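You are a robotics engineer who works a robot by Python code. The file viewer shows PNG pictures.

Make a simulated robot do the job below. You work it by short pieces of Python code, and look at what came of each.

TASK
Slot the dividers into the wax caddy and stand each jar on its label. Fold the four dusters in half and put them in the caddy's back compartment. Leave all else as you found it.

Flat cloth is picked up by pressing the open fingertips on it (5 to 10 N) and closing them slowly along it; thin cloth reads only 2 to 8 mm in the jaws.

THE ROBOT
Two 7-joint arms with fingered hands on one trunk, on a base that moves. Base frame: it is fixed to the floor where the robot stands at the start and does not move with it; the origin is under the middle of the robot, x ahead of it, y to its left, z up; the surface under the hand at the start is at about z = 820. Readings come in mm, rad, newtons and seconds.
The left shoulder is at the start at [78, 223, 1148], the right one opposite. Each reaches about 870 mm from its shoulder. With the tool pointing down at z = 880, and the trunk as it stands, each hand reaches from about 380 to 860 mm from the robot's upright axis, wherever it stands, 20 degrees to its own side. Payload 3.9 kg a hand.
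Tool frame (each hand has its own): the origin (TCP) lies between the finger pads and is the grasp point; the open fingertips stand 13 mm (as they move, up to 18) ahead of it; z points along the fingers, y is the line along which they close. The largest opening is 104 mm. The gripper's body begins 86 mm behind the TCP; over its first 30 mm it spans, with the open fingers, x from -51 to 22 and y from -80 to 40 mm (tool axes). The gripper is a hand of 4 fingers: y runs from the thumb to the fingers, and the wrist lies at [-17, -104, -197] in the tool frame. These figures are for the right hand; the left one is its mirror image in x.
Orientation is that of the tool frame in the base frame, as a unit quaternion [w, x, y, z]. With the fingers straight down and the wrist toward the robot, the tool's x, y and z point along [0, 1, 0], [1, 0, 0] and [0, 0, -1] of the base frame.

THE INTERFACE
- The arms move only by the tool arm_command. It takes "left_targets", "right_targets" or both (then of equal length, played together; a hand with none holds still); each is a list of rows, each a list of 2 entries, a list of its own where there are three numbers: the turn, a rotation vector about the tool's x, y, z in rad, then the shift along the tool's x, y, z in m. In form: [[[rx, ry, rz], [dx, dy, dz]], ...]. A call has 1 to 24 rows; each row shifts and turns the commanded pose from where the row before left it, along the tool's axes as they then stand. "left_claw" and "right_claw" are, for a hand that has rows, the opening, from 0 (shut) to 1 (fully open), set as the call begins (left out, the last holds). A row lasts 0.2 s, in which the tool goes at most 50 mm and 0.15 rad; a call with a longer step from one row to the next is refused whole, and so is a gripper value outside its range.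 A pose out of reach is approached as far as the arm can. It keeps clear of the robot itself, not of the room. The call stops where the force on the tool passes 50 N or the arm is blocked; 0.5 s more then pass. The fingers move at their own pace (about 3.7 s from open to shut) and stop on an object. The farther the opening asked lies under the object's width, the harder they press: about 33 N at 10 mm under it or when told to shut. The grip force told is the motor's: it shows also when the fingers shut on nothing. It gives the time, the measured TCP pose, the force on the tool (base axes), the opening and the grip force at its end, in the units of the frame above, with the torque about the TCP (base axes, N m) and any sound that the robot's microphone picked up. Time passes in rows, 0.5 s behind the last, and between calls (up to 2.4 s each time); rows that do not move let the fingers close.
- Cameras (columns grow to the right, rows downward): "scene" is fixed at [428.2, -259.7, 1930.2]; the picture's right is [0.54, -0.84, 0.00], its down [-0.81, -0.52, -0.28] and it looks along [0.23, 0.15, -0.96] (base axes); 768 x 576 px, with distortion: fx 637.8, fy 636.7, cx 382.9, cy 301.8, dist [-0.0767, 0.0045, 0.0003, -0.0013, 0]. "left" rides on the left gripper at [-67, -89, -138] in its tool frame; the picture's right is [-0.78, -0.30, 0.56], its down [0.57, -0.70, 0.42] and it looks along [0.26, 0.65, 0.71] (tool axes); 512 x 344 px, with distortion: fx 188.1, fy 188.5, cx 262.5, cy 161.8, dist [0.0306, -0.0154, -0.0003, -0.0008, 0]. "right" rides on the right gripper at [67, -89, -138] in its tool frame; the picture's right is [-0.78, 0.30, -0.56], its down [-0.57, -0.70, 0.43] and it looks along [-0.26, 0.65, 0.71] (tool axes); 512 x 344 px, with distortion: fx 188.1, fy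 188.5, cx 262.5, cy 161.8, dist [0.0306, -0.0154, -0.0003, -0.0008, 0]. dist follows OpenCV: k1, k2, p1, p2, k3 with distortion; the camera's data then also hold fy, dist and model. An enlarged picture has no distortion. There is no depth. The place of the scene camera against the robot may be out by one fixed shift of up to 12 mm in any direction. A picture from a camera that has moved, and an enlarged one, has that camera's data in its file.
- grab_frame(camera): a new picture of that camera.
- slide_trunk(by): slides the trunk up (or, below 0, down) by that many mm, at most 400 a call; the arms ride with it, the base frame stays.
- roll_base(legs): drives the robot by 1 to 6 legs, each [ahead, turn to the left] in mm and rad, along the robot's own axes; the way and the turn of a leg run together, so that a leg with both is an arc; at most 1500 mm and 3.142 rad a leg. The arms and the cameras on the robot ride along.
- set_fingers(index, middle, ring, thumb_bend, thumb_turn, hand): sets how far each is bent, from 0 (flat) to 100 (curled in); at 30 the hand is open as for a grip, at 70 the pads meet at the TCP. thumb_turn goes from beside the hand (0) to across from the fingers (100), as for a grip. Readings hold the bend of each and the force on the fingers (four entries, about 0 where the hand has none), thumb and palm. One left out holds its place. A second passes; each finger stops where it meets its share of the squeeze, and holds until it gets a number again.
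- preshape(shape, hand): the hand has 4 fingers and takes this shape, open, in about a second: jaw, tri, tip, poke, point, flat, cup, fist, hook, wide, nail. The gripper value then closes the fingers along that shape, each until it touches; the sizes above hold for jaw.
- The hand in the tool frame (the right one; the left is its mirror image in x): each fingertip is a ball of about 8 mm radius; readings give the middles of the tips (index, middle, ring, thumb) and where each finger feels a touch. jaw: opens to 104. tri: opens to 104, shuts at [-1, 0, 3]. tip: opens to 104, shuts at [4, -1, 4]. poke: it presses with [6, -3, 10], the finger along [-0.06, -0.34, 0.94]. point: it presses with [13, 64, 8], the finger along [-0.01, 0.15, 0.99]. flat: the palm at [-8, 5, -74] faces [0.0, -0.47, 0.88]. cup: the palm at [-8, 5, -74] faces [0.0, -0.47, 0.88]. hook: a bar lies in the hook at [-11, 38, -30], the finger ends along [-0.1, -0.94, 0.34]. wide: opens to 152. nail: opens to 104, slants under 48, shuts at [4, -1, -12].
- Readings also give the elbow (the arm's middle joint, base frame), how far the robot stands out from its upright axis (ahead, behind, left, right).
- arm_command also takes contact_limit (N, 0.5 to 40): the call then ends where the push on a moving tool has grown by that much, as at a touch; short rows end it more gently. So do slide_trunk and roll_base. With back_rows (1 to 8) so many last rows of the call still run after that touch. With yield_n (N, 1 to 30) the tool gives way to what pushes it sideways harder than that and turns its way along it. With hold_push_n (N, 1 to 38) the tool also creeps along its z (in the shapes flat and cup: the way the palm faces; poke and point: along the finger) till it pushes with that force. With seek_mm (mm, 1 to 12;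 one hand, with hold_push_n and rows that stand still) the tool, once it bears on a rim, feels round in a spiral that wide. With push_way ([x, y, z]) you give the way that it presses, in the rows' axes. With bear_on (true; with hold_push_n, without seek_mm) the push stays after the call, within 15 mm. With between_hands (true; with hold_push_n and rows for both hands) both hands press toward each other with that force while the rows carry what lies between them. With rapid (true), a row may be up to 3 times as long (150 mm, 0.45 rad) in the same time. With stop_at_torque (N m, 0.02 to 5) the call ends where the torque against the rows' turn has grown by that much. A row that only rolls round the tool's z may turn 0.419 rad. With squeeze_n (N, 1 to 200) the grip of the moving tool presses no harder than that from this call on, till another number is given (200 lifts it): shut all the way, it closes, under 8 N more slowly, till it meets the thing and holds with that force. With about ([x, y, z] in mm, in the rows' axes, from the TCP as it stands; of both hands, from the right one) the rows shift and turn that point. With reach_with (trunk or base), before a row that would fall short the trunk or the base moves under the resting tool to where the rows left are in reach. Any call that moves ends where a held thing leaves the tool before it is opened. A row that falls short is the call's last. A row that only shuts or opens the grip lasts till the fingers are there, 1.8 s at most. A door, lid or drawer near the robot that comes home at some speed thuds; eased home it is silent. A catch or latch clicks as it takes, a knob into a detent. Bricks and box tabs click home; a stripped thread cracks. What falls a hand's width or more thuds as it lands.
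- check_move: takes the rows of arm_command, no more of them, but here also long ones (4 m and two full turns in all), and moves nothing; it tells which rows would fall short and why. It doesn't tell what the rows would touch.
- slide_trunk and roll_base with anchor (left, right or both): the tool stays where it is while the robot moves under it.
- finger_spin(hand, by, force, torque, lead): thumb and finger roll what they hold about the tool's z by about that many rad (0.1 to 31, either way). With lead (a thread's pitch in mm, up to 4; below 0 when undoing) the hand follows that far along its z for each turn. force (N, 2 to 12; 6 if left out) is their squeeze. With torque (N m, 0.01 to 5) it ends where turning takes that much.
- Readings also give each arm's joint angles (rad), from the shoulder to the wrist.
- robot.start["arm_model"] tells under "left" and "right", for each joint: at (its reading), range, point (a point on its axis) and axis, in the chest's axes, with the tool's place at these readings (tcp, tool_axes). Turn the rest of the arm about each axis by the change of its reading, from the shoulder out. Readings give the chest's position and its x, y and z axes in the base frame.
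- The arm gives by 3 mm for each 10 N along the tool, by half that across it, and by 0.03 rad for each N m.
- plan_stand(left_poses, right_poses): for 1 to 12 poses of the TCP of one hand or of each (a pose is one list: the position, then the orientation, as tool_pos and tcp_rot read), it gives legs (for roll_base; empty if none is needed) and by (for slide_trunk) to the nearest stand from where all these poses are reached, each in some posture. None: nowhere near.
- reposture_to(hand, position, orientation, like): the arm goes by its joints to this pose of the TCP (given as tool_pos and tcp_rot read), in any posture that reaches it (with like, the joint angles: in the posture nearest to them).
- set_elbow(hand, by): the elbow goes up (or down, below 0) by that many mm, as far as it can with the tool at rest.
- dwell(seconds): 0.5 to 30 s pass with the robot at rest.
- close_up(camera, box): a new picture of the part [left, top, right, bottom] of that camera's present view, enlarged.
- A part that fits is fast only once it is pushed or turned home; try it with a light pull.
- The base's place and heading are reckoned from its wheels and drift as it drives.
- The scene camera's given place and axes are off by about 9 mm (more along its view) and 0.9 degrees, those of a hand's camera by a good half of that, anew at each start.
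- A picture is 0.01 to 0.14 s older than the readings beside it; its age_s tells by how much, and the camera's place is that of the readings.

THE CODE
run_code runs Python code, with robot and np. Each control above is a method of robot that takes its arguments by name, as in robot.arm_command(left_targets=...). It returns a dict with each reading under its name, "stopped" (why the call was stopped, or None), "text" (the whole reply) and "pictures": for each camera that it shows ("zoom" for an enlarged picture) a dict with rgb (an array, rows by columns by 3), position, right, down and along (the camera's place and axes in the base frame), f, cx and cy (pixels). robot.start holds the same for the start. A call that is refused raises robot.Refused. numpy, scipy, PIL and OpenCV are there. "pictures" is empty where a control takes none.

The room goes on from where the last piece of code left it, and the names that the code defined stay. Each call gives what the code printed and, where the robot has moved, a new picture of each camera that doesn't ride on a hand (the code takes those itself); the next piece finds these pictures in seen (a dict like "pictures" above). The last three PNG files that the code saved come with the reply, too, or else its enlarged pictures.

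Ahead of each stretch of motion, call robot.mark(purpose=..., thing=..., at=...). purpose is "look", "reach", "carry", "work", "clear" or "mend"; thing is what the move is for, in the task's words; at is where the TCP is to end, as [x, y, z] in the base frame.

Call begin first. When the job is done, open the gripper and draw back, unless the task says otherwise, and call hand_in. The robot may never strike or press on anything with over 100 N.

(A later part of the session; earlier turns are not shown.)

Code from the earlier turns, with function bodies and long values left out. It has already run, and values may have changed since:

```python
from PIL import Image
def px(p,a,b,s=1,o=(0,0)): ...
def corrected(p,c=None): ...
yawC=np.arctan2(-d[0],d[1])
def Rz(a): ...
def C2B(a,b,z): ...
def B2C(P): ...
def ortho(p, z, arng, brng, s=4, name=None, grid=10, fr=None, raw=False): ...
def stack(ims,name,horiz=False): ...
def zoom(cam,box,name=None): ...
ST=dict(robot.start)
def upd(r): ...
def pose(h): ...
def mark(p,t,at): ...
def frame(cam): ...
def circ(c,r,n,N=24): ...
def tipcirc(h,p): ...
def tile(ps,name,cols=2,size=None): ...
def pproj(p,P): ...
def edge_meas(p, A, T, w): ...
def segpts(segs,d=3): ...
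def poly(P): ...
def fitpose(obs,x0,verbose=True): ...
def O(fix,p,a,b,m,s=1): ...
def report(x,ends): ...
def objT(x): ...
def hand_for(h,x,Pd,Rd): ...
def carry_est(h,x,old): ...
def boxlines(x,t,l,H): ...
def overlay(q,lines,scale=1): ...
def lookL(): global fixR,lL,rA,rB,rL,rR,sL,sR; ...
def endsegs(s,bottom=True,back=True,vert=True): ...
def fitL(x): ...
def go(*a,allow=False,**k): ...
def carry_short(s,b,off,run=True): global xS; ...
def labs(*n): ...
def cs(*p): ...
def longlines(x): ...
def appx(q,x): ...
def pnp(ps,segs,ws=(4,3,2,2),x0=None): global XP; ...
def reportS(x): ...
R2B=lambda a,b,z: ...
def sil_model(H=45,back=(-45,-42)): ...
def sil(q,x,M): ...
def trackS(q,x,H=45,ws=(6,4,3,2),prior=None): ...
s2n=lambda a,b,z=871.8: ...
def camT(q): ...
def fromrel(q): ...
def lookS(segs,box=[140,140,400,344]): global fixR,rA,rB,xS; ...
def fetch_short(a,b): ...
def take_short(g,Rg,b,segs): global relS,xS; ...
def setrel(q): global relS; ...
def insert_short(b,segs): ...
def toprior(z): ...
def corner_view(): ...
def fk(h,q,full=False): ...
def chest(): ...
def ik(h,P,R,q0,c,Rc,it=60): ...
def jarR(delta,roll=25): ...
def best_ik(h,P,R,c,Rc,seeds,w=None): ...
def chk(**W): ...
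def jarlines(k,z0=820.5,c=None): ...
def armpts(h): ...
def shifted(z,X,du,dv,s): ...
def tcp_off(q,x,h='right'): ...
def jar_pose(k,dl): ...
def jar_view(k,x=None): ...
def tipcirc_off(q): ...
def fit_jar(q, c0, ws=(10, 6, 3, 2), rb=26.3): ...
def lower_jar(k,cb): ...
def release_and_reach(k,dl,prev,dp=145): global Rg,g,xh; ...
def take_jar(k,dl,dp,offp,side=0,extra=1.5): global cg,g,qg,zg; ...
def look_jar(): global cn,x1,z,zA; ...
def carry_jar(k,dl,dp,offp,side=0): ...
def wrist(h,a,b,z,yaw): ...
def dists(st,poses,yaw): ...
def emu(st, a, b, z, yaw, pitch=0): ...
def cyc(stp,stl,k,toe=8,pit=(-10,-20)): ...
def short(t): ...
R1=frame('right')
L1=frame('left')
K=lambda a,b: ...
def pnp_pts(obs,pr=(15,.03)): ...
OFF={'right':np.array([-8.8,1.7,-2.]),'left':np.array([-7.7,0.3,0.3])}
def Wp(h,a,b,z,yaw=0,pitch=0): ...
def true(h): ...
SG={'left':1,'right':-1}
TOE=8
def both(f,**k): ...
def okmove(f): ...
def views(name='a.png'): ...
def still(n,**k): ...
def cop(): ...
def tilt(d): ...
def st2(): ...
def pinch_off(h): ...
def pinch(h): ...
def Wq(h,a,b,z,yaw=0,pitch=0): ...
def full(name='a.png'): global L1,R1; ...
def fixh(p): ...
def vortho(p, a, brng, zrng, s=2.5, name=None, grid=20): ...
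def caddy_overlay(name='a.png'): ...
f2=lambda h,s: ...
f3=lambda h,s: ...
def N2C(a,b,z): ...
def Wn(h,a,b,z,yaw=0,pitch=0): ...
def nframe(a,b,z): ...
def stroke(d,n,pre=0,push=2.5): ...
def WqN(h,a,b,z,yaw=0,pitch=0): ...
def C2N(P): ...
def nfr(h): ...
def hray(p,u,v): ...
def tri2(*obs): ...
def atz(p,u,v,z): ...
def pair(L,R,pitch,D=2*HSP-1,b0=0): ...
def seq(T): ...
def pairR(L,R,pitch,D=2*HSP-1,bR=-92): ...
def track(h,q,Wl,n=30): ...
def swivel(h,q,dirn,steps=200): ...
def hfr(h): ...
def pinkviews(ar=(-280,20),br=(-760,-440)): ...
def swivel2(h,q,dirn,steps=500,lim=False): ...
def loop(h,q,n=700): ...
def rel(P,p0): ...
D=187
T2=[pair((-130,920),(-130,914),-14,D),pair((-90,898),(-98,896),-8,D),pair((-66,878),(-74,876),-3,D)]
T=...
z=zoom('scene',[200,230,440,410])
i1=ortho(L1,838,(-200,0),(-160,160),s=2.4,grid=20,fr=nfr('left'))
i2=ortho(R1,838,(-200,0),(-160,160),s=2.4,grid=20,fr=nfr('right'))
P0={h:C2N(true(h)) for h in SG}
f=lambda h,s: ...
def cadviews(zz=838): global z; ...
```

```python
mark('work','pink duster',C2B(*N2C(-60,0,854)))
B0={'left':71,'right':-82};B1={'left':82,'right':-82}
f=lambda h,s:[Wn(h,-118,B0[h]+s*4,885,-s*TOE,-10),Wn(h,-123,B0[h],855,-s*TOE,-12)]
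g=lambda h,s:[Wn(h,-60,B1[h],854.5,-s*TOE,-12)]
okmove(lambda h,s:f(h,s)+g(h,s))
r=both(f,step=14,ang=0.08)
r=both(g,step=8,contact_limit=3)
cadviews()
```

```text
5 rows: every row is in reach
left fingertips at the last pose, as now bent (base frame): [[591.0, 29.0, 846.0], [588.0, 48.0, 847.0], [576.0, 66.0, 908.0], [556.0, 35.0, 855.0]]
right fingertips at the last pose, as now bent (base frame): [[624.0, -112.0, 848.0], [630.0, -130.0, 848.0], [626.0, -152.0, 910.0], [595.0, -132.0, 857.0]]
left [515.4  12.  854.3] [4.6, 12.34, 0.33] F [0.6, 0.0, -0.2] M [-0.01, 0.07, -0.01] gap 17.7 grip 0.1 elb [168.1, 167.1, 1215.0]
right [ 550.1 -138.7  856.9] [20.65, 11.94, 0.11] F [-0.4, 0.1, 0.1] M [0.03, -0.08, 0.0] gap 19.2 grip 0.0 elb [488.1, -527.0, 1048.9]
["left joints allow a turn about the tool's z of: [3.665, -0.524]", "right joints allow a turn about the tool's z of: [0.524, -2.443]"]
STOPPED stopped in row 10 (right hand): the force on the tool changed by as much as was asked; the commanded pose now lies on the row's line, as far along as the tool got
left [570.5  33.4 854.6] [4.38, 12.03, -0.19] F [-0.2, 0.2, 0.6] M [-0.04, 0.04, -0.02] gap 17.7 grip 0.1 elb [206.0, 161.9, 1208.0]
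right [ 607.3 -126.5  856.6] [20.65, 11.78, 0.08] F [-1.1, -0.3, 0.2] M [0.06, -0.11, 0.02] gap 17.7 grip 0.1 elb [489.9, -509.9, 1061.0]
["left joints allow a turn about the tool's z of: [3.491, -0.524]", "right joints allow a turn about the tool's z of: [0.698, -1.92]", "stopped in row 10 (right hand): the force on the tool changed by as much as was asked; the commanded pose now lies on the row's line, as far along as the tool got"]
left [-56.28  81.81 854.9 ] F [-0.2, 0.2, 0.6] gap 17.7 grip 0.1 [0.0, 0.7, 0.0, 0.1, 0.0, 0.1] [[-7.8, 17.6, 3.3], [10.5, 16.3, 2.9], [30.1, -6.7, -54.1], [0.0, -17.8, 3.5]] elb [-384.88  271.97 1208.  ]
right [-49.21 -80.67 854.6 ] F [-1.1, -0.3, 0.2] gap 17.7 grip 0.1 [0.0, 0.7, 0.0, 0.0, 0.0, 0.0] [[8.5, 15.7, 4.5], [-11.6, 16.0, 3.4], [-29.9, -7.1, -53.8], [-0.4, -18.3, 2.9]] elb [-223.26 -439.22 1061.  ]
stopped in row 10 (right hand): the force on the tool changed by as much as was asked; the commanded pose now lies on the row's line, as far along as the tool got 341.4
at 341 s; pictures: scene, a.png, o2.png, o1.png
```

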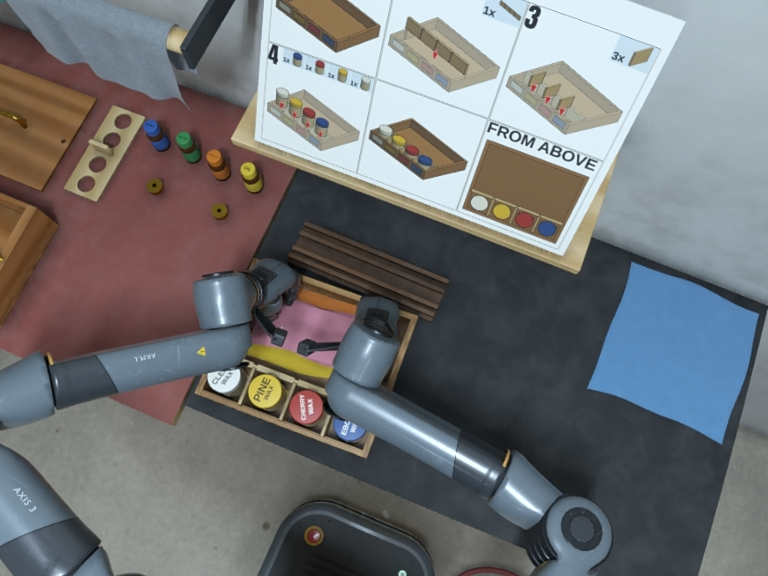

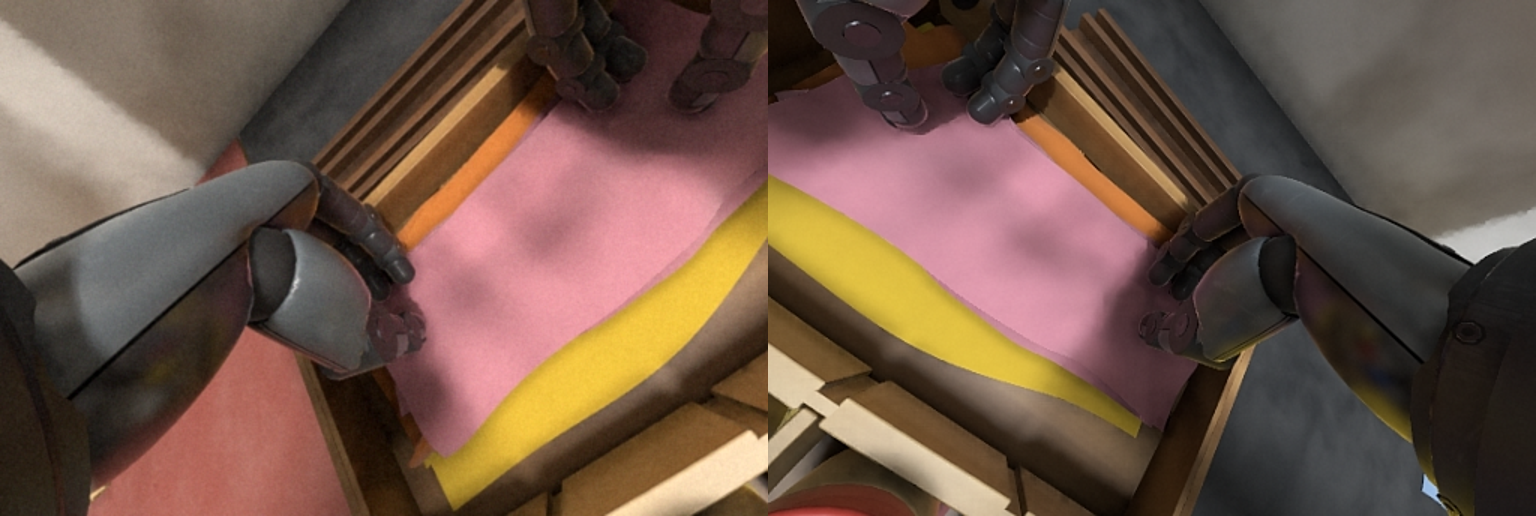

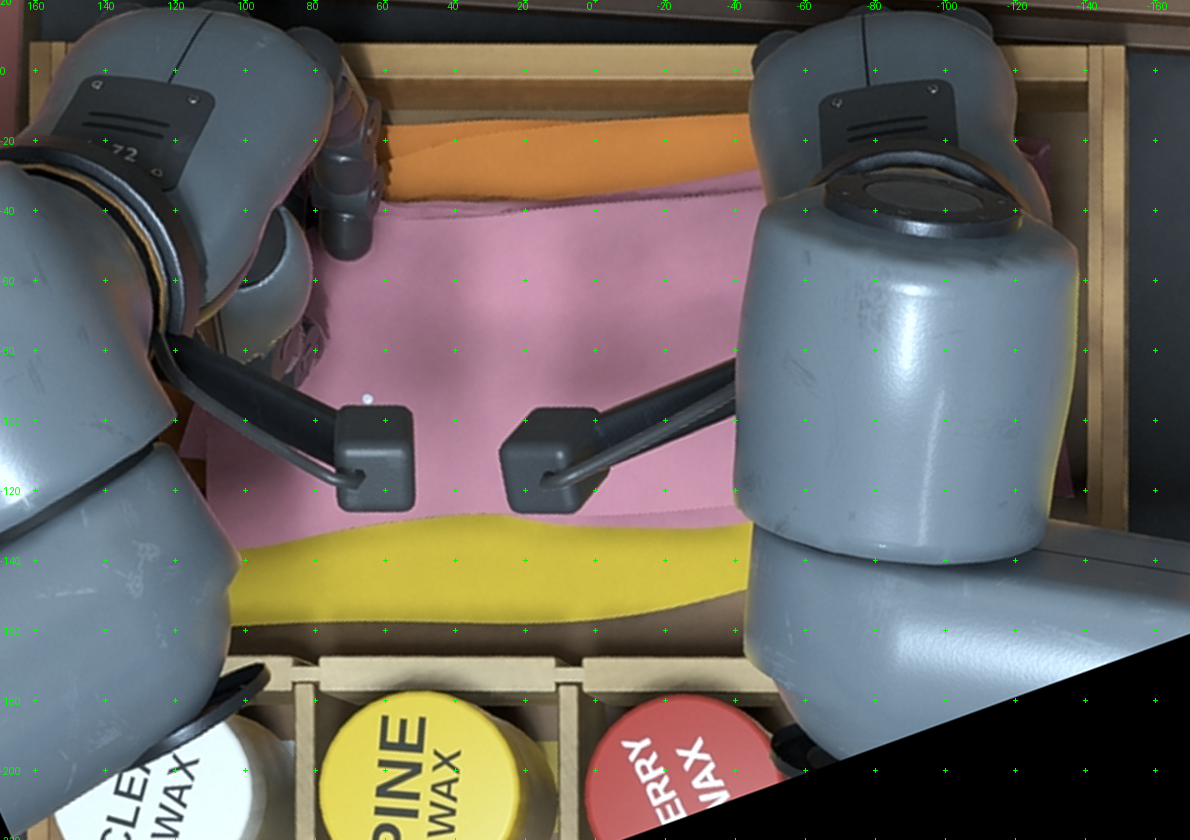

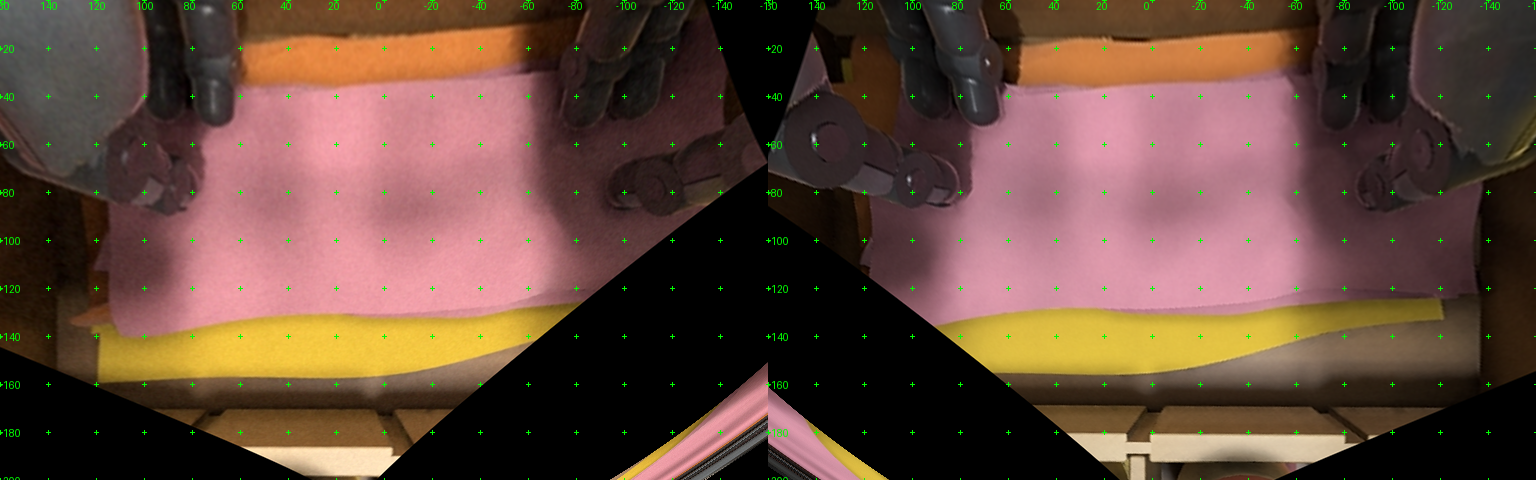

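```python
mark('clear','pink duster',C2B(*N2C(-110,0,950)))
P0={h:C2N(true(h)) for h in SG}; print(P0)
f=lambda h,s:[Wn(h,P0[h][0]-1,P0[h][1],885,-s*TOE,-10),Wn(h,-85,s*85,925,-s*TOE,-6),Wn(h,-110,s*90,950,-s*TOE,-4)]
okmove(f)
r=both(f,step=20)
cadviews()
a=zoom('left',[250,40,512,280]);b=zoom('right',[20,40,282,280])
stack([Image.fromarray(p['rgb']).resize((768,700),Image.BICUBIC) for p in(a,b)],'a.png',True)
```

```text
{'left': array([-63.7,  80.6, 854.9]), 'right': array([-63.5, -82. , 854.6])}
4 rows: every row is in reach
left fingertips at the last pose, as now bent (base frame): [[540.0, 26.0, 944.0], [538.0, 45.0, 946.0], [517.0, 62.0, 1004.0], [505.0, 31.0, 948.0]]
right fingertips at the last pose, as now bent (base frame): [[576.0, -131.0, 946.0], [582.0, -149.0, 946.0], [571.0, -173.0, 1006.0], [547.0, -151.0, 950.0]]
left [522.7  32.6 949.8] [4.54, 3.97, 0.08] F [0.2, -0.4, -0.1] M [0.05, 0.01, 0.02] gap 17.4 grip 0.0 elb [111.0, 159.1, 1242.9]
right [ 564.3 -144.5  951.7] [20.05, 4.01, 0.13] F [0.1, 0.2, -0.2] M [-0.01, 0.01, 0.01] gap 18.0 grip 0.1 elb [500.1, -535.9, 1086.8]
["left joints allow a turn about the tool's z of: [3.665, -0.873]", "right joints allow a turn about the tool's z of: [1.047, -2.967]"]
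left [-103.48   89.41  950.1 ] F [0.2, -0.4, -0.1] gap 17.4 grip 0.0 [0.0, 0.0, 0.0, 0.0, 0.0, 0.1] [[-7.8, 17.6, 3.3], [11.3, 16.4, 4.6], [30.1, -6.7, -54.1], [0.0, -17.8, 3.5]] elb [-478.89  285.89 1242.9 ]
right [-94.7  -90.84 949.7 ] F [0.1, 0.2, -0.2] gap 18.0 grip 0.1 [0.0, 0.1, 0.0, 0.0, 0.0, 0.0] [[7.7, 17.0, 4.0], [-10.9, 17.1, 3.7], [-29.9, -7.1, -53.8], [-0.4, -18.3, 2.9]] elb [-217.78 -466.61 1086.8 ]
None 343.3
at 343 s; pictures: scene, o2.png, o1.png, a.png
```

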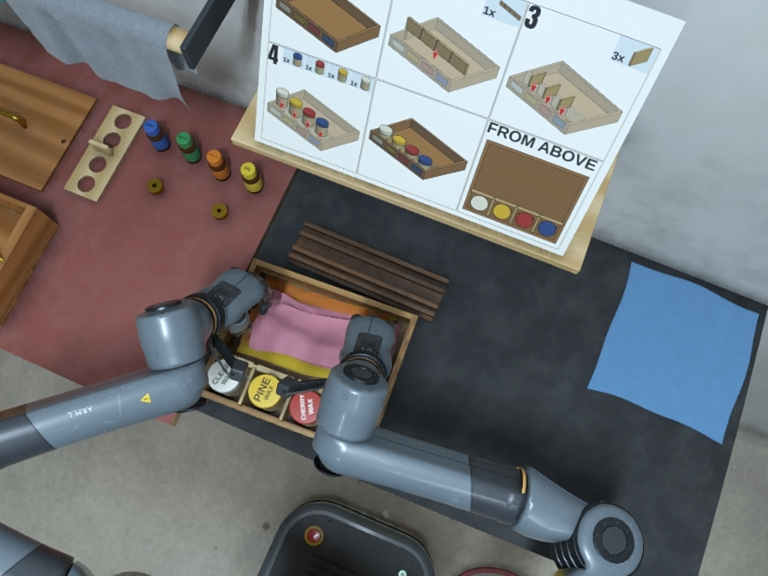

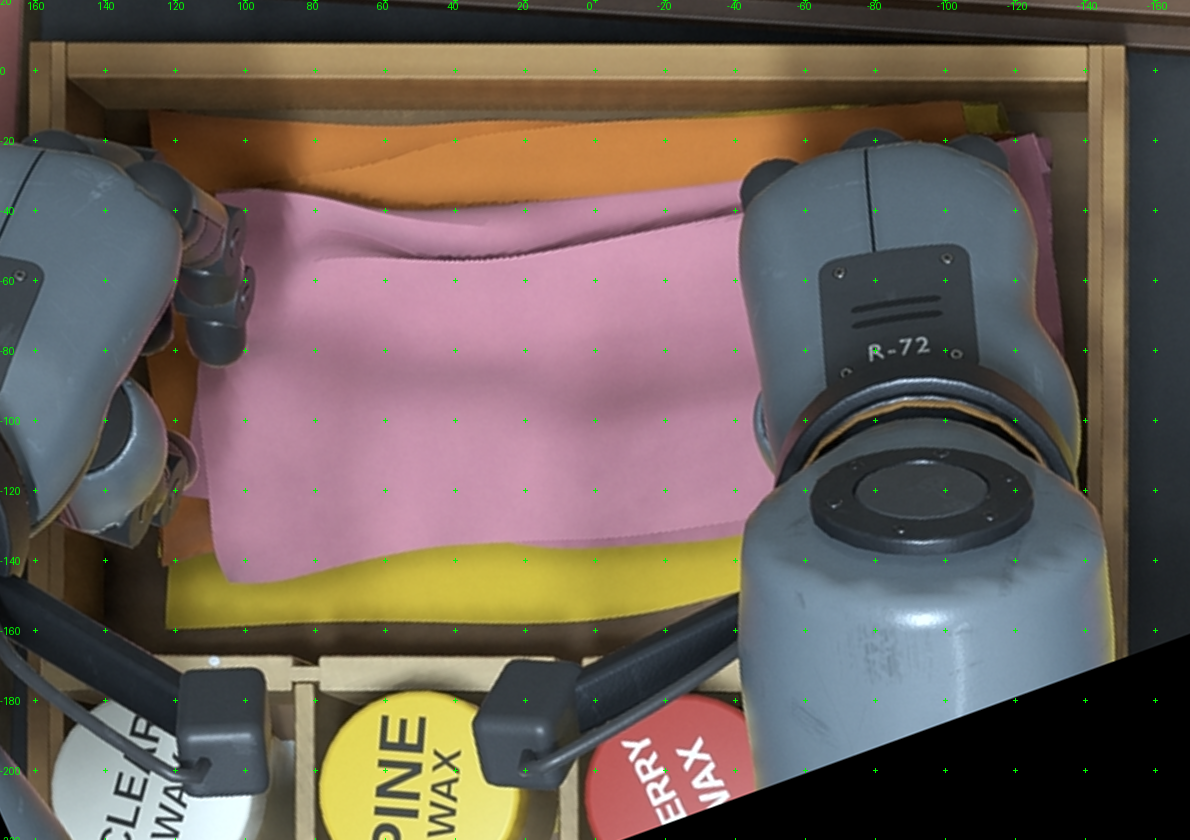

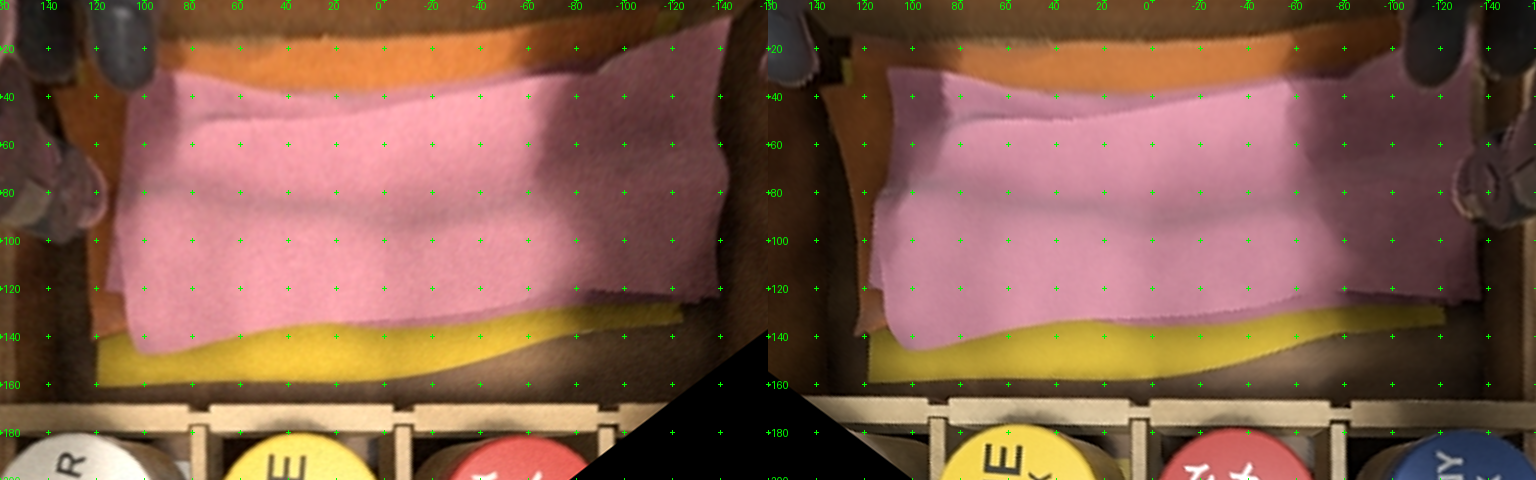

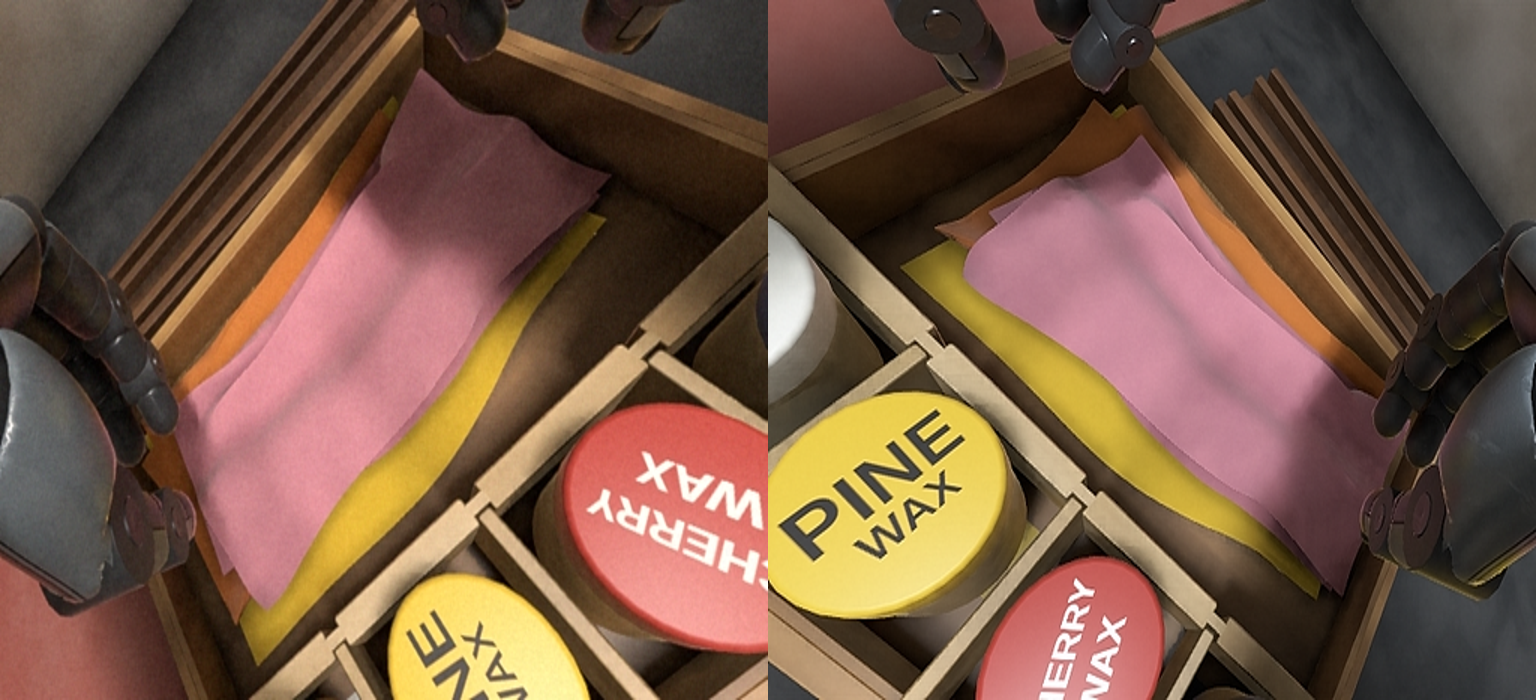

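```python
p=frame('scene')
i0=ortho(p,3,(-900,-100),(-900,100),s=0.9,grid=100)
i1=ortho(L1,3,(-900,-100),(-900,100),s=0.9,grid=100,fr=hfr('left'))
i2=ortho(R1,3,(-900,-100),(-900,100),s=0.9,grid=100,fr=hfr('right'))
stack([i0,i1],'o1.png',True)
full('a.png')
print([l for l in r['text'].split('\n') if 'stands out' in l or 'robot x' in l])
z=zoom('scene',[560,240,768,460]); ortho(z,821.5,(-10,300),(-750,-440),s=3,grid=20,name='o2.png')
```

```text
['robot x, y, heading: [93.2, -349.8, 0.171]', 'stands out: [560.0, 240.0, 570.0, 310.0]']
at 343 s; pictures: o1.png, a.png, o2.png
```

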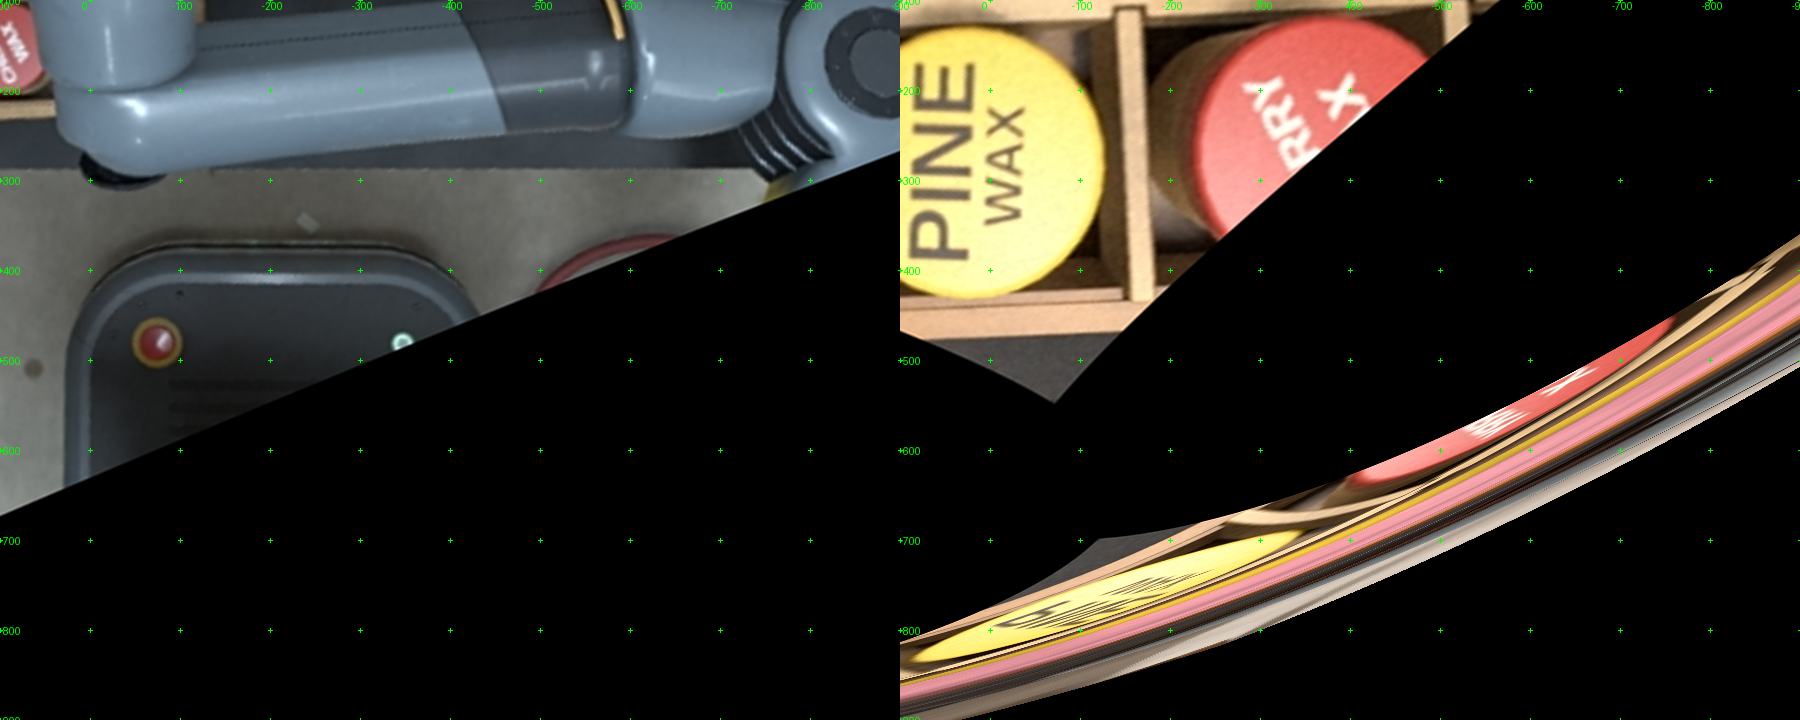

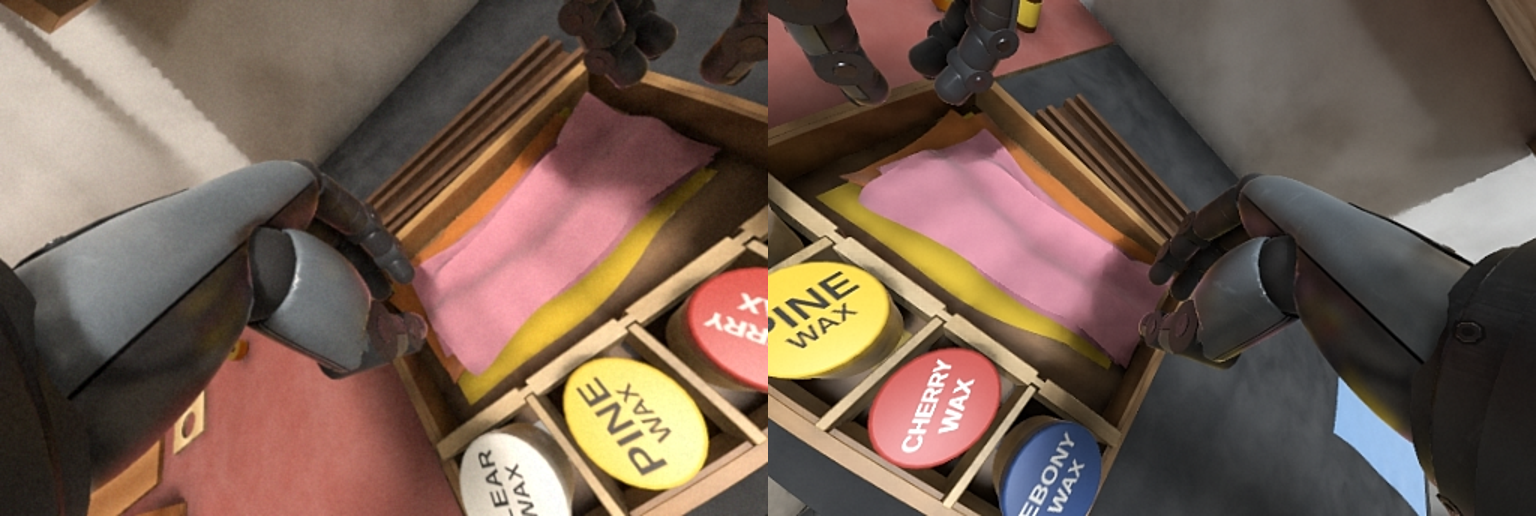

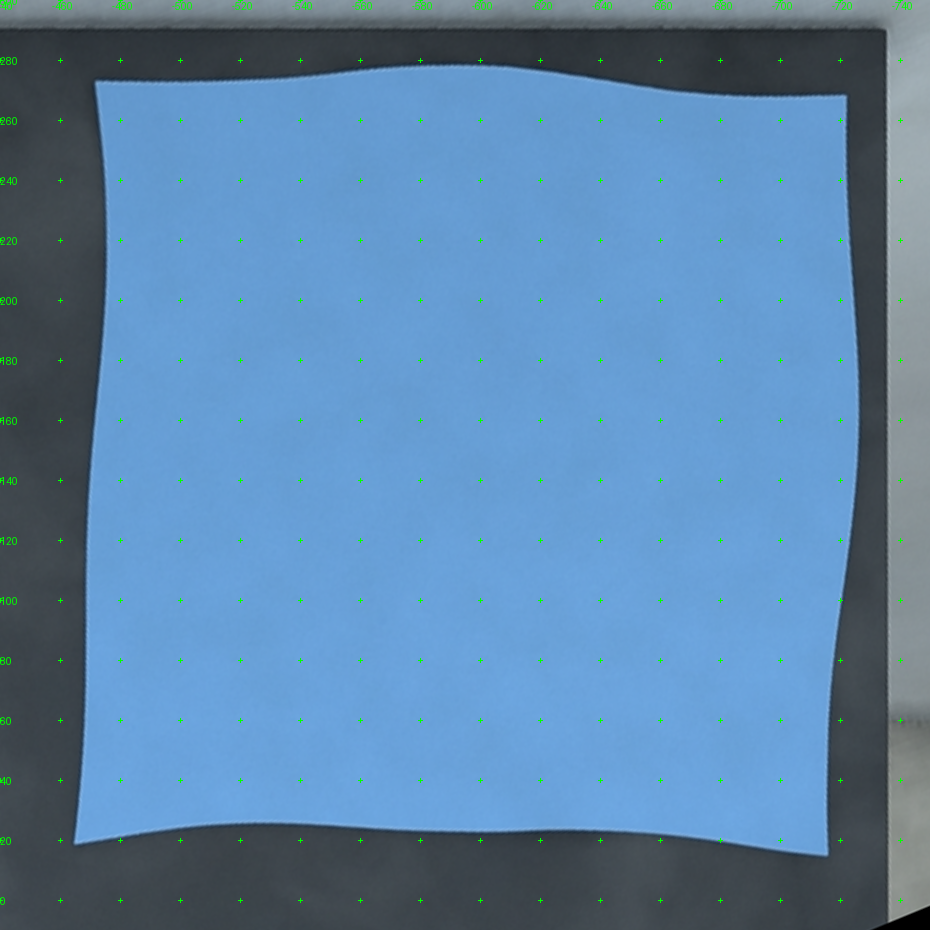

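```python
Lw=[Wp('left',-75,-60,945,-TOE+5,-2),Wp('left',-25,-300,905,-TOE+18,0)]
Rw=[Wp('right',-55,-245,940,TOE+5,-2),Wp('right',32,-475,905,TOE+18,0)]
r=go(left=Lw,right=Rw,check=True,step=36)
stp=(-470,-212,-20,0)
GP={'left':(149,-505),'right':(144,-689)}
for h,W in (('left',Lw),('right',Rw)):
    s=SG[h]
    W2=W+[emu(stp,*GP[h],833,-s*TOE),emu(stp,GP[h][0]-10,GP[h][1],950,-s*TOE),emu(stp,0,GP[h][1]+60,985,-s*TOE)]
    for q,pts,ax in track(h,ST[h+'_joint angles'],W2,50): print(h,np.round(q,2),np.round(pts[3]))
print(chk(left=Lw+[emu(stp,*GP['left'],833,-TOE)],right=Rw+[emu(stp,*GP['right'],833,TOE)]))
```

```text
14 rows: every row is in reach
left fingertips at the last pose, as now bent (base frame): [[688.0, -338.0, 901.0], [681.0, -320.0, 901.0], [652.0, -311.0, 959.0], [652.0, -343.0, 902.0]]
right fingertips at the last pose, as now bent (base frame): [[766.0, -483.0, 904.0], [777.0, -499.0, 904.0], [769.0, -528.0, 962.0], [743.0, -510.0, 905.0]]
left [ 1.43  1.45 -1.55  2.4   0.91 -1.1   1.44] [-348.  253. 1215.]
left [ 1.54  0.5  -1.56  1.76  0.91 -1.44  1.88] [-204.   35. 1164.]
left [ 1.46  0.33 -1.64  1.22  0.9  -1.15  1.67] [-206.   -5. 1121.]
left [ 1.61  0.44 -1.52  1.38  1.03 -1.32  1.6 ] [-204.   13. 1180.]
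left [ 1.63  0.67 -1.44  2.03  1.05 -1.6   1.93] [-214.   73. 1208.]
right [ 1.04  0.91 -1.06  2.17  0.79 -1.42  1.19] [-275. -604. 1088.]
right [ 0.84  1.33 -0.91  1.87  1.27 -0.86  0.32] [-364. -687. 1126.]
right [ 1.02  0.86 -1.02  1.2   1.32 -0.81  0.01] [-272. -594. 1075.]
right [ 1.13  1.   -0.95  1.37  1.39 -1.    0.07] [-278. -618. 1123.]
right [ 0.91  1.47 -0.83  2.08  1.37 -0.97  0.42] [-384. -697. 1165.]
every row is in reach
at 343 s; pictures: scene
```

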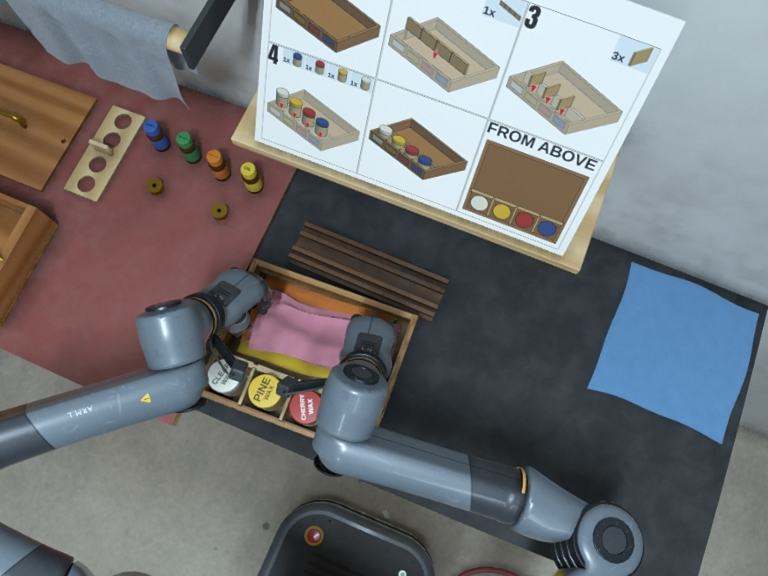

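```python
mark('reach','blue duster',C2B(147,-597,839))
Lw=[Wp('left',-80,-40,945,-TOE+6,-2),Wp('left',-18,-250,897,-TOE+19,0)]
Rw=[Wp('right',-58,-225,938,TOE+6,-2),Wp('right',42,-424,897,TOE+19,0)]
r=go(left=Lw,right=Rw,step=36,lc=0.40,rc=0.40)
print(ST['right_joint angles'],ST['left_joint angles'])
X0=ST['robot x, y, heading']
r=upd(robot.roll_base(legs=[[100,0],[25,-0.349]])); st2(); print(ST['robot x, y, heading'],B2C([*ST['robot x, y, heading'][:2],0]),ST['right_joint angles'],ST['left_joint angles'])
full('a.png')
```

```text
left [ 666.4 -285.5  896.7] [21.35, 0.03, -0.16] F [0.2, -0.2, -0.2] M [0.03, 0.0, 0.02] gap 41.2 grip 0.1 elb [411.1, 0.0, 1165.1]
right [ 757.8 -448.3  900.4] [37.28, 0.21, -0.1] F [-0.2, 0.0, -0.4] M [0.04, -0.04, 0.0] gap 41.5 grip 0.1 elb [419.0, -754.0, 1109.9]
["left joints allow a turn about the tool's z of: [2.967, -1.222]", "right joints allow a turn about the tool's z of: [0.698, -1.92]"]
[0.902, 1.206, -0.967, 1.845, 1.171, -0.901, 0.408] [1.506, 0.644, -1.585, 1.859, 0.869, -1.401, 1.876]
left [  62.98 -447.02  896.7 ] F [0.5, -0.2, -0.1] gap 41.2 grip 0.1 [0.1, 0.0, 0.1, 0.1, 0.0, 0.0] [[-9.5, 29.0, 3.9], [11.1, 28.7, 3.6], [30.1, -6.7, -54.1], [0.2, -30.7, 3.2]] elb [ -10.07  -70.   1164.9 ]
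right [  60.46 -631.36  897.7 ] F [-0.5, -0.2, -0.5] gap 41.5 grip 0.1 [0.0, 0.0, 0.0, 0.0, 0.0, 0.1] [[9.0, 29.3, 4.3], [-10.7, 29.1, 4.1], [-29.9, -7.1, -53.8], [-0.6, -30.3, 3.5]] elb [-377.46 -728.76 1110.  ]
None 349.0
[219.1, -328.2, -0.172] [-457.98 -212.82    0.  ] [0.902, 1.204, -0.967, 1.843, 1.171, -0.902, 0.408] [1.504, 0.642, -1.583, 1.857, 0.867, -1.401, 1.874]
at 349 s; pictures: scene, a.png
```

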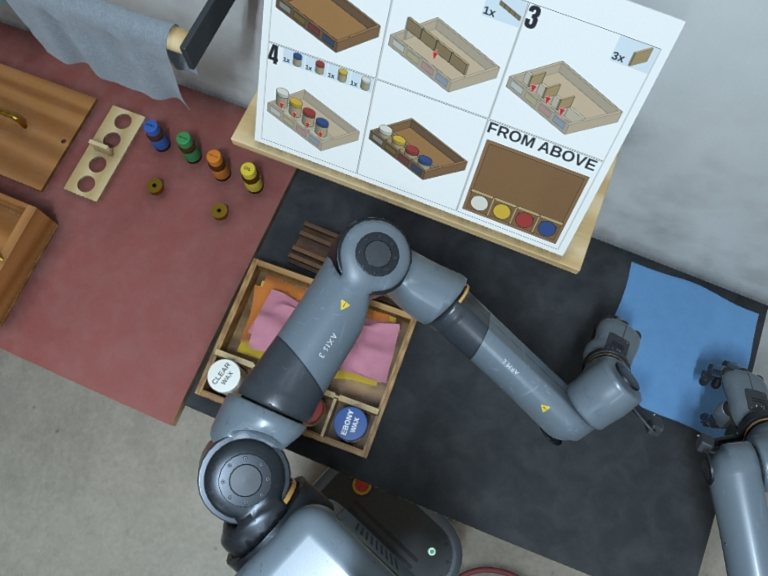

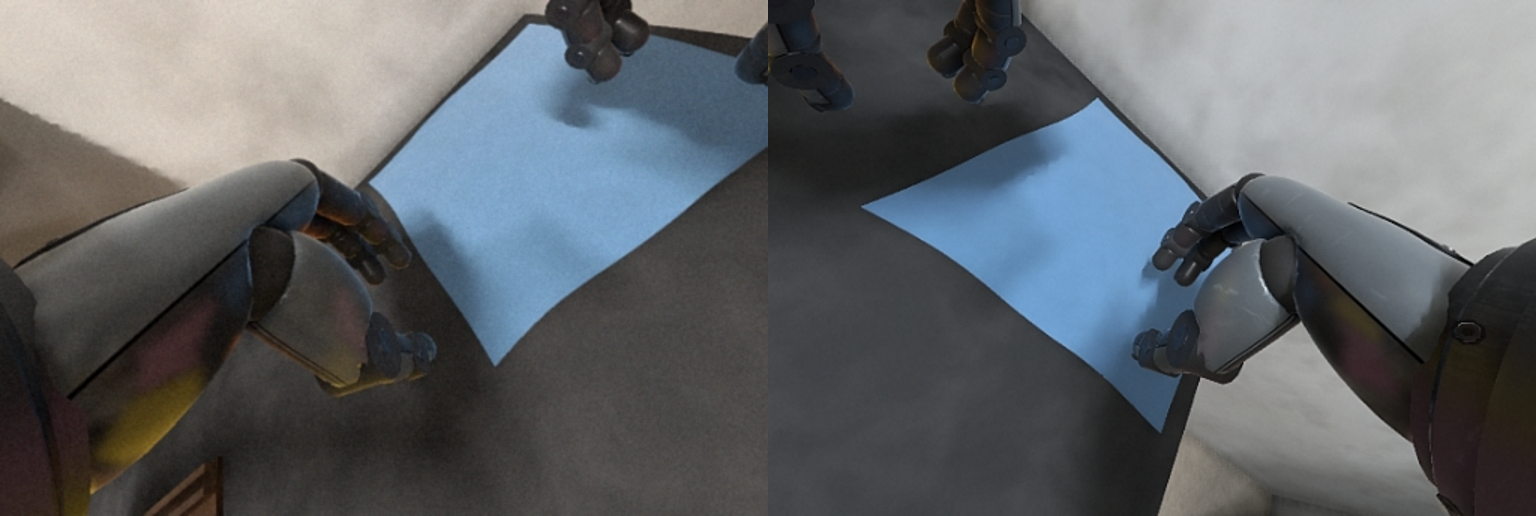

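```python
ql=np.array(ST['left_joint angles'])
L=swivel2('left',ql,-1,120)
for q_,e,bad in L[::10]:
    t=track('left',q_,[Wp('left',*GP['left'],833,-TOE,0)],30)[0]
    print(np.round(q_,2),np.round(e),bad,'-> at grasp',np.round(t[0],2),np.round(t[1][3]))
OFF0={h:OFF[h].copy() for h in SG}
xl=pnp_pts([(px(L1,495,366,1.5),K(19,-464.5)),(px(L1,369,182,1.5),K(273,-471.5)),(px(L1,531,24,1.5),K(268.5,-722))])
xr=pnp_pts([(px(R1,862-768,206,1.5),K(19,-464.5)),(px(R1,1097-768,98,1.5),K(273,-471.5)),(px(R1,1161-768,432,1.5),K(15,-716))])
print(Rz(yawC).T@tcp_off(corrected(L1),xl,'left'),Rz(yawC).T@tcp_off(corrected(R1),xr,'right'),OFF)
i1=ortho(L1,821.5,(-10,300),(-750,-440),s=2.4,grid=20,fr=hfr('left'))
i2=ortho(R1,821.5,(-10,300),(-750,-440),s=2.4,grid=20,fr=hfr('right'))
stack([i1,i2],'o1.png',True)
```

```text
[ 1.49  0.64 -1.57  1.86  0.86 -1.41  1.87] [ -10.  -71. 1165.] False -> at grasp [ 1.45  0.34 -1.63  1.25  0.88 -1.17  1.68] [ -31. -145. 1120.]
[ 1.38  0.62 -1.46  1.85  0.79 -1.48  1.8 ] [ -11.  -66. 1134.] False -> at grasp [ 1.37  0.33 -1.53  1.24  0.8  -1.22  1.63] [ -33. -142. 1101.]
[ 1.27  0.59 -1.36  1.83  0.71 -1.55  1.73] [ -15.  -64. 1103.] False -> at grasp [ 1.3   0.31 -1.44  1.23  0.72 -1.26  1.58] [ -37. -140. 1082.]
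[ 1.17  0.54 -1.26  1.82  0.62 -1.61  1.66] [ -22.  -65. 1073.] False -> at grasp [ 1.24  0.29 -1.34  1.21  0.64 -1.3   1.52] [ -43. -139. 1063.]
[ 1.08  0.49 -1.16  1.8   0.53 -1.67  1.57] [ -33.  -68. 1044.] False -> at grasp [ 1.17  0.25 -1.25  1.19  0.55 -1.33  1.47] [ -50. -141. 1046.]
[ 0.99  0.42 -1.07  1.78  0.43 -1.71  1.49] [ -47.  -74. 1017.] False -> at grasp [ 1.11  0.21 -1.15  1.17  0.46 -1.36  1.41] [ -60. -144. 1030.]
[ 0.91  0.35 -0.99  1.75  0.32 -1.75  1.4 ] [-63. -82. 992.] False -> at grasp [ 1.06  0.17 -1.06  1.15  0.37 -1.38  1.34] [ -70. -148. 1015.]
[ 0.83  0.27 -0.91  1.73  0.21 -1.77  1.3 ] [-82. -92. 970.] False -> at grasp [ 1.01  0.11 -0.96  1.13  0.27 -1.4   1.28] [ -82. -155. 1002.]
[ 0.76  0.18 -0.84  1.7   0.1  -1.78  1.21] [-102. -105.  952.] False -> at grasp [ 0.96  0.06 -0.87  1.1   0.17 -1.41  1.22] [ -95. -162.  990.]
[ 0.7   0.09 -0.77  1.67 -0.02 -1.78  1.11] [-124. -118.  937.] False -> at grasp [ 0.92 -0.01 -0.77  1.08  0.07 -1.41  1.16] [-108. -171.  981.]
[ 0.65 -0.   -0.7   1.65 -0.13 -1.77  1.02] [-146. -133.  926.] False -> at grasp [ 0.89 -0.07 -0.67  1.05 -0.03 -1.4   1.09] [-122. -181.  974.]
[ 0.6  -0.1  -0.63  1.62 -0.25 -1.75  0.93] [-169. -150.  918.] False -> at grasp [ 0.86 -0.14 -0.57  1.03 -0.14 -1.39  1.03] [-136. -191.  969.]
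pts [-8.55 -4.15 -0.74] [-0.25  0.35 -0.32] [ 0.01  0.05  0.05 -0.06 -0.01 -0.  ]
pts [-10.68  -4.14  -2.03] [ 0.14 -0.03 -0.28] [-0.09  0.09  0.21 -0.01 -0.04 -0.06]
[-9.78 -3.55 -1.53] [-11.37  -2.37  -2.06] {'right': array([-8.8,  1.7, -2. ]), 'left': array([-7.7,  0.3,  0.3])}
at 349 s; pictures: o1.png
```

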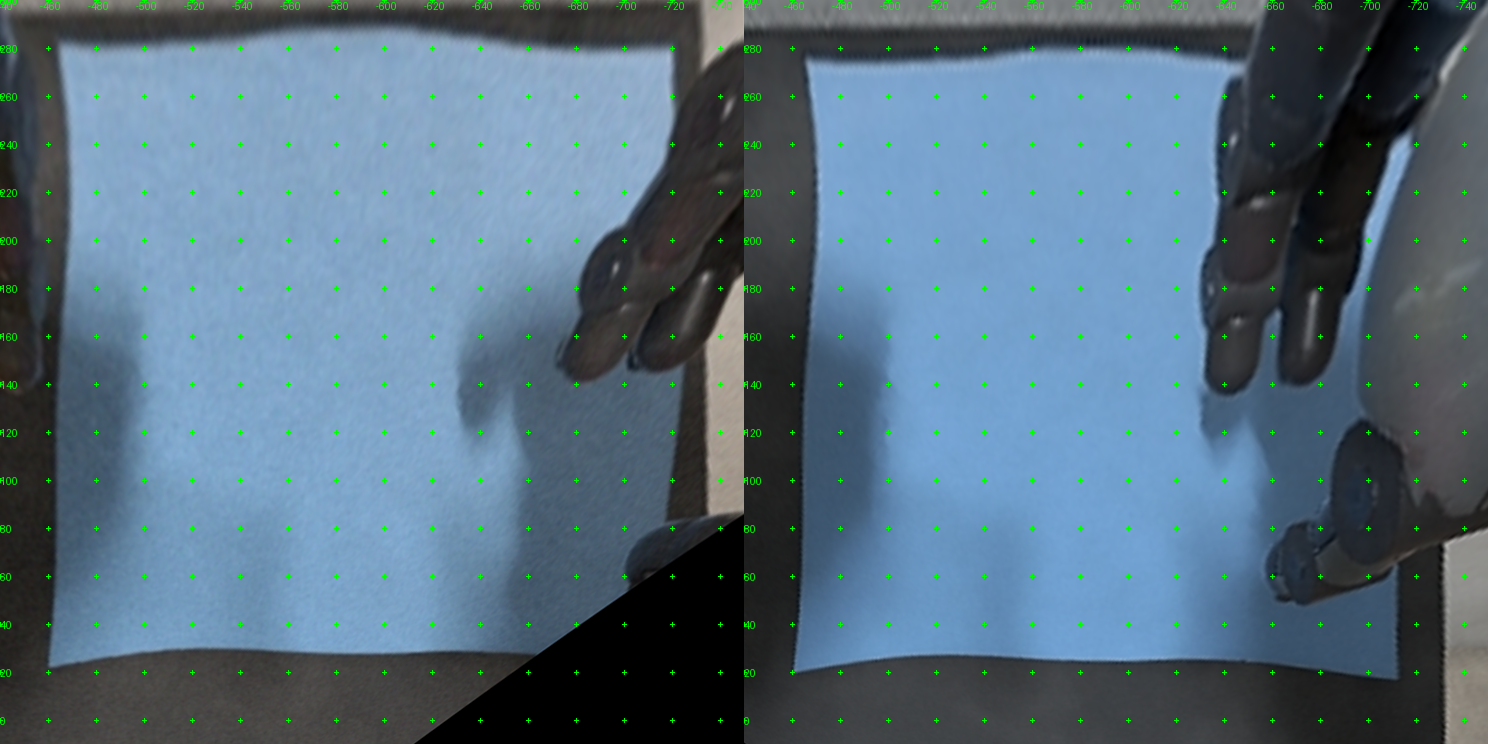

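```python
OFF['left']=np.array([-9.8,-3.5,0.3]); OFF['right']=np.array([-11.4,-2.4,-2.0])
r=upd(robot.set_elbow(hand='left',by=-120))
GP={'left':(151,-506),'right':(146,-688)}
PT={'left':0.6,'right':0.6}
f=lambda h,s:[Wp(h,GP[h][0]-30,GP[h][1]+20,868,-s*TOE,PT[h]),Wp(h,*GP[h],847,-s*TOE,PT[h]),Wp(h,*GP[h],838,-s*TOE,PT[h])]
okmove(f)
r=both(f,step=22)
mark('work','blue duster',C2B(148,-597,833))
r=still(6,hold_push_n=7); cop(); st2()
print([np.degrees(pose(h)[1][2,1]).round(2) for h in SG],ST['right_joint angles'],ST['left_joint angles'])
def blueviews():
    pinkviews((-10,300),(-750,-440))
blueviews()
```

```text
4 rows: every row is in reach
left fingertips at the last pose, as now bent (base frame): [[908.0, -512.0, 834.0], [908.0, -492.0, 834.0], [871.0, -474.0, 891.0], [849.0, -505.0, 834.0]]
right fingertips at the last pose, as now bent (base frame): [[933.0, -667.0, 836.0], [939.0, -686.0, 836.0], [910.0, -715.0, 894.0], [880.0, -694.0, 837.0]]
left [ 878.7 -503.9  837.1] [1.95, -0.24, -0.41] F [0.5, -0.2, 0.1] M [0.03, 0.07, 0.01] gap 41.2 grip 0.0 elb [608.2, -181.0, 1044.9]
right [ 907.9 -685.3  840.3] [17.98, -0.61, -0.26] F [-0.6, 0.0, -0.4] M [0.01, -0.1, -0.02] gap 41.5 grip 0.1 elb [462.1, -763.1, 1075.0]
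["left joints allow a turn about the tool's z of: [1.745, -0.698]", "right joints allow a turn about the tool's z of: [0.524, -0.524]"]
left [ 150.66 -505.02  832.9 ] F [1.3, -0.8, 7.7] gap 41.9 grip 0.1 [0.0, 0.0, 0.0, 0.0, 0.9, 0.1] [[-9.5, 29.0, 3.9], [11.1, 28.7, 3.6], [30.1, -6.7, -54.1], [0.0, -29.4, 3.3]]
right [ 145.85 -687.2   834.6 ] F [-0.5, -0.8, 7.2] gap 40.0 grip 0.0 [0.1, 0.1, 0.0, 0.0, 0.0, 0.1] [[8.8, 27.4, 3.5], [-11.7, 27.4, 3.8], [-29.9, -7.1, -53.8], [0.4, -28.6, 3.2]]
[] None 354.3
left F tool [-0.91  1.31 -7.69] M [ 36.75  91.42 -19.81] centre of pressure y -6.8 x 13.3
right F tool [-0.64 -0.65 -7.2 ] M [164.42  11.82 -20.63] centre of pressure y -21.7 x 2.7
left [ 150.66 -505.02  832.9 ] F [1.3, -0.8, 7.7] gap 41.9 grip 0.1 [0.0, 0.0, 0.0, 0.0, 0.9, 0.1] [[-9.5, 29.0, 3.9], [11.1, 28.7, 3.6], [30.1, -6.7, -54.1], [0.0, -29.4, 3.3]] elb [ -50.13 -136.91 1043.  ]
right [ 145.85 -687.2   834.6 ] F [-0.5, -0.8, 7.2] gap 40.0 grip 0.0 [0.1, 0.1, 0.0, 0.0, 0.0, 0.1] [[8.8, 27.4, 3.5], [-11.7, 27.4, 3.8], [-29.9, -7.1, -53.8], [0.4, -28.6, 3.2]] elb [-292.84 -681.98 1073.  ]
None 354.3
[np.float64(0.32), np.float64(0.62)] [1.009, 0.855, -1.014, 1.222, 1.285, -0.81, 0.035] [1.157, 0.258, -1.23, 1.189, 0.529, -1.321, 1.456]
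at 354 s; pictures: scene, a.png, o1.png, z1.png
```

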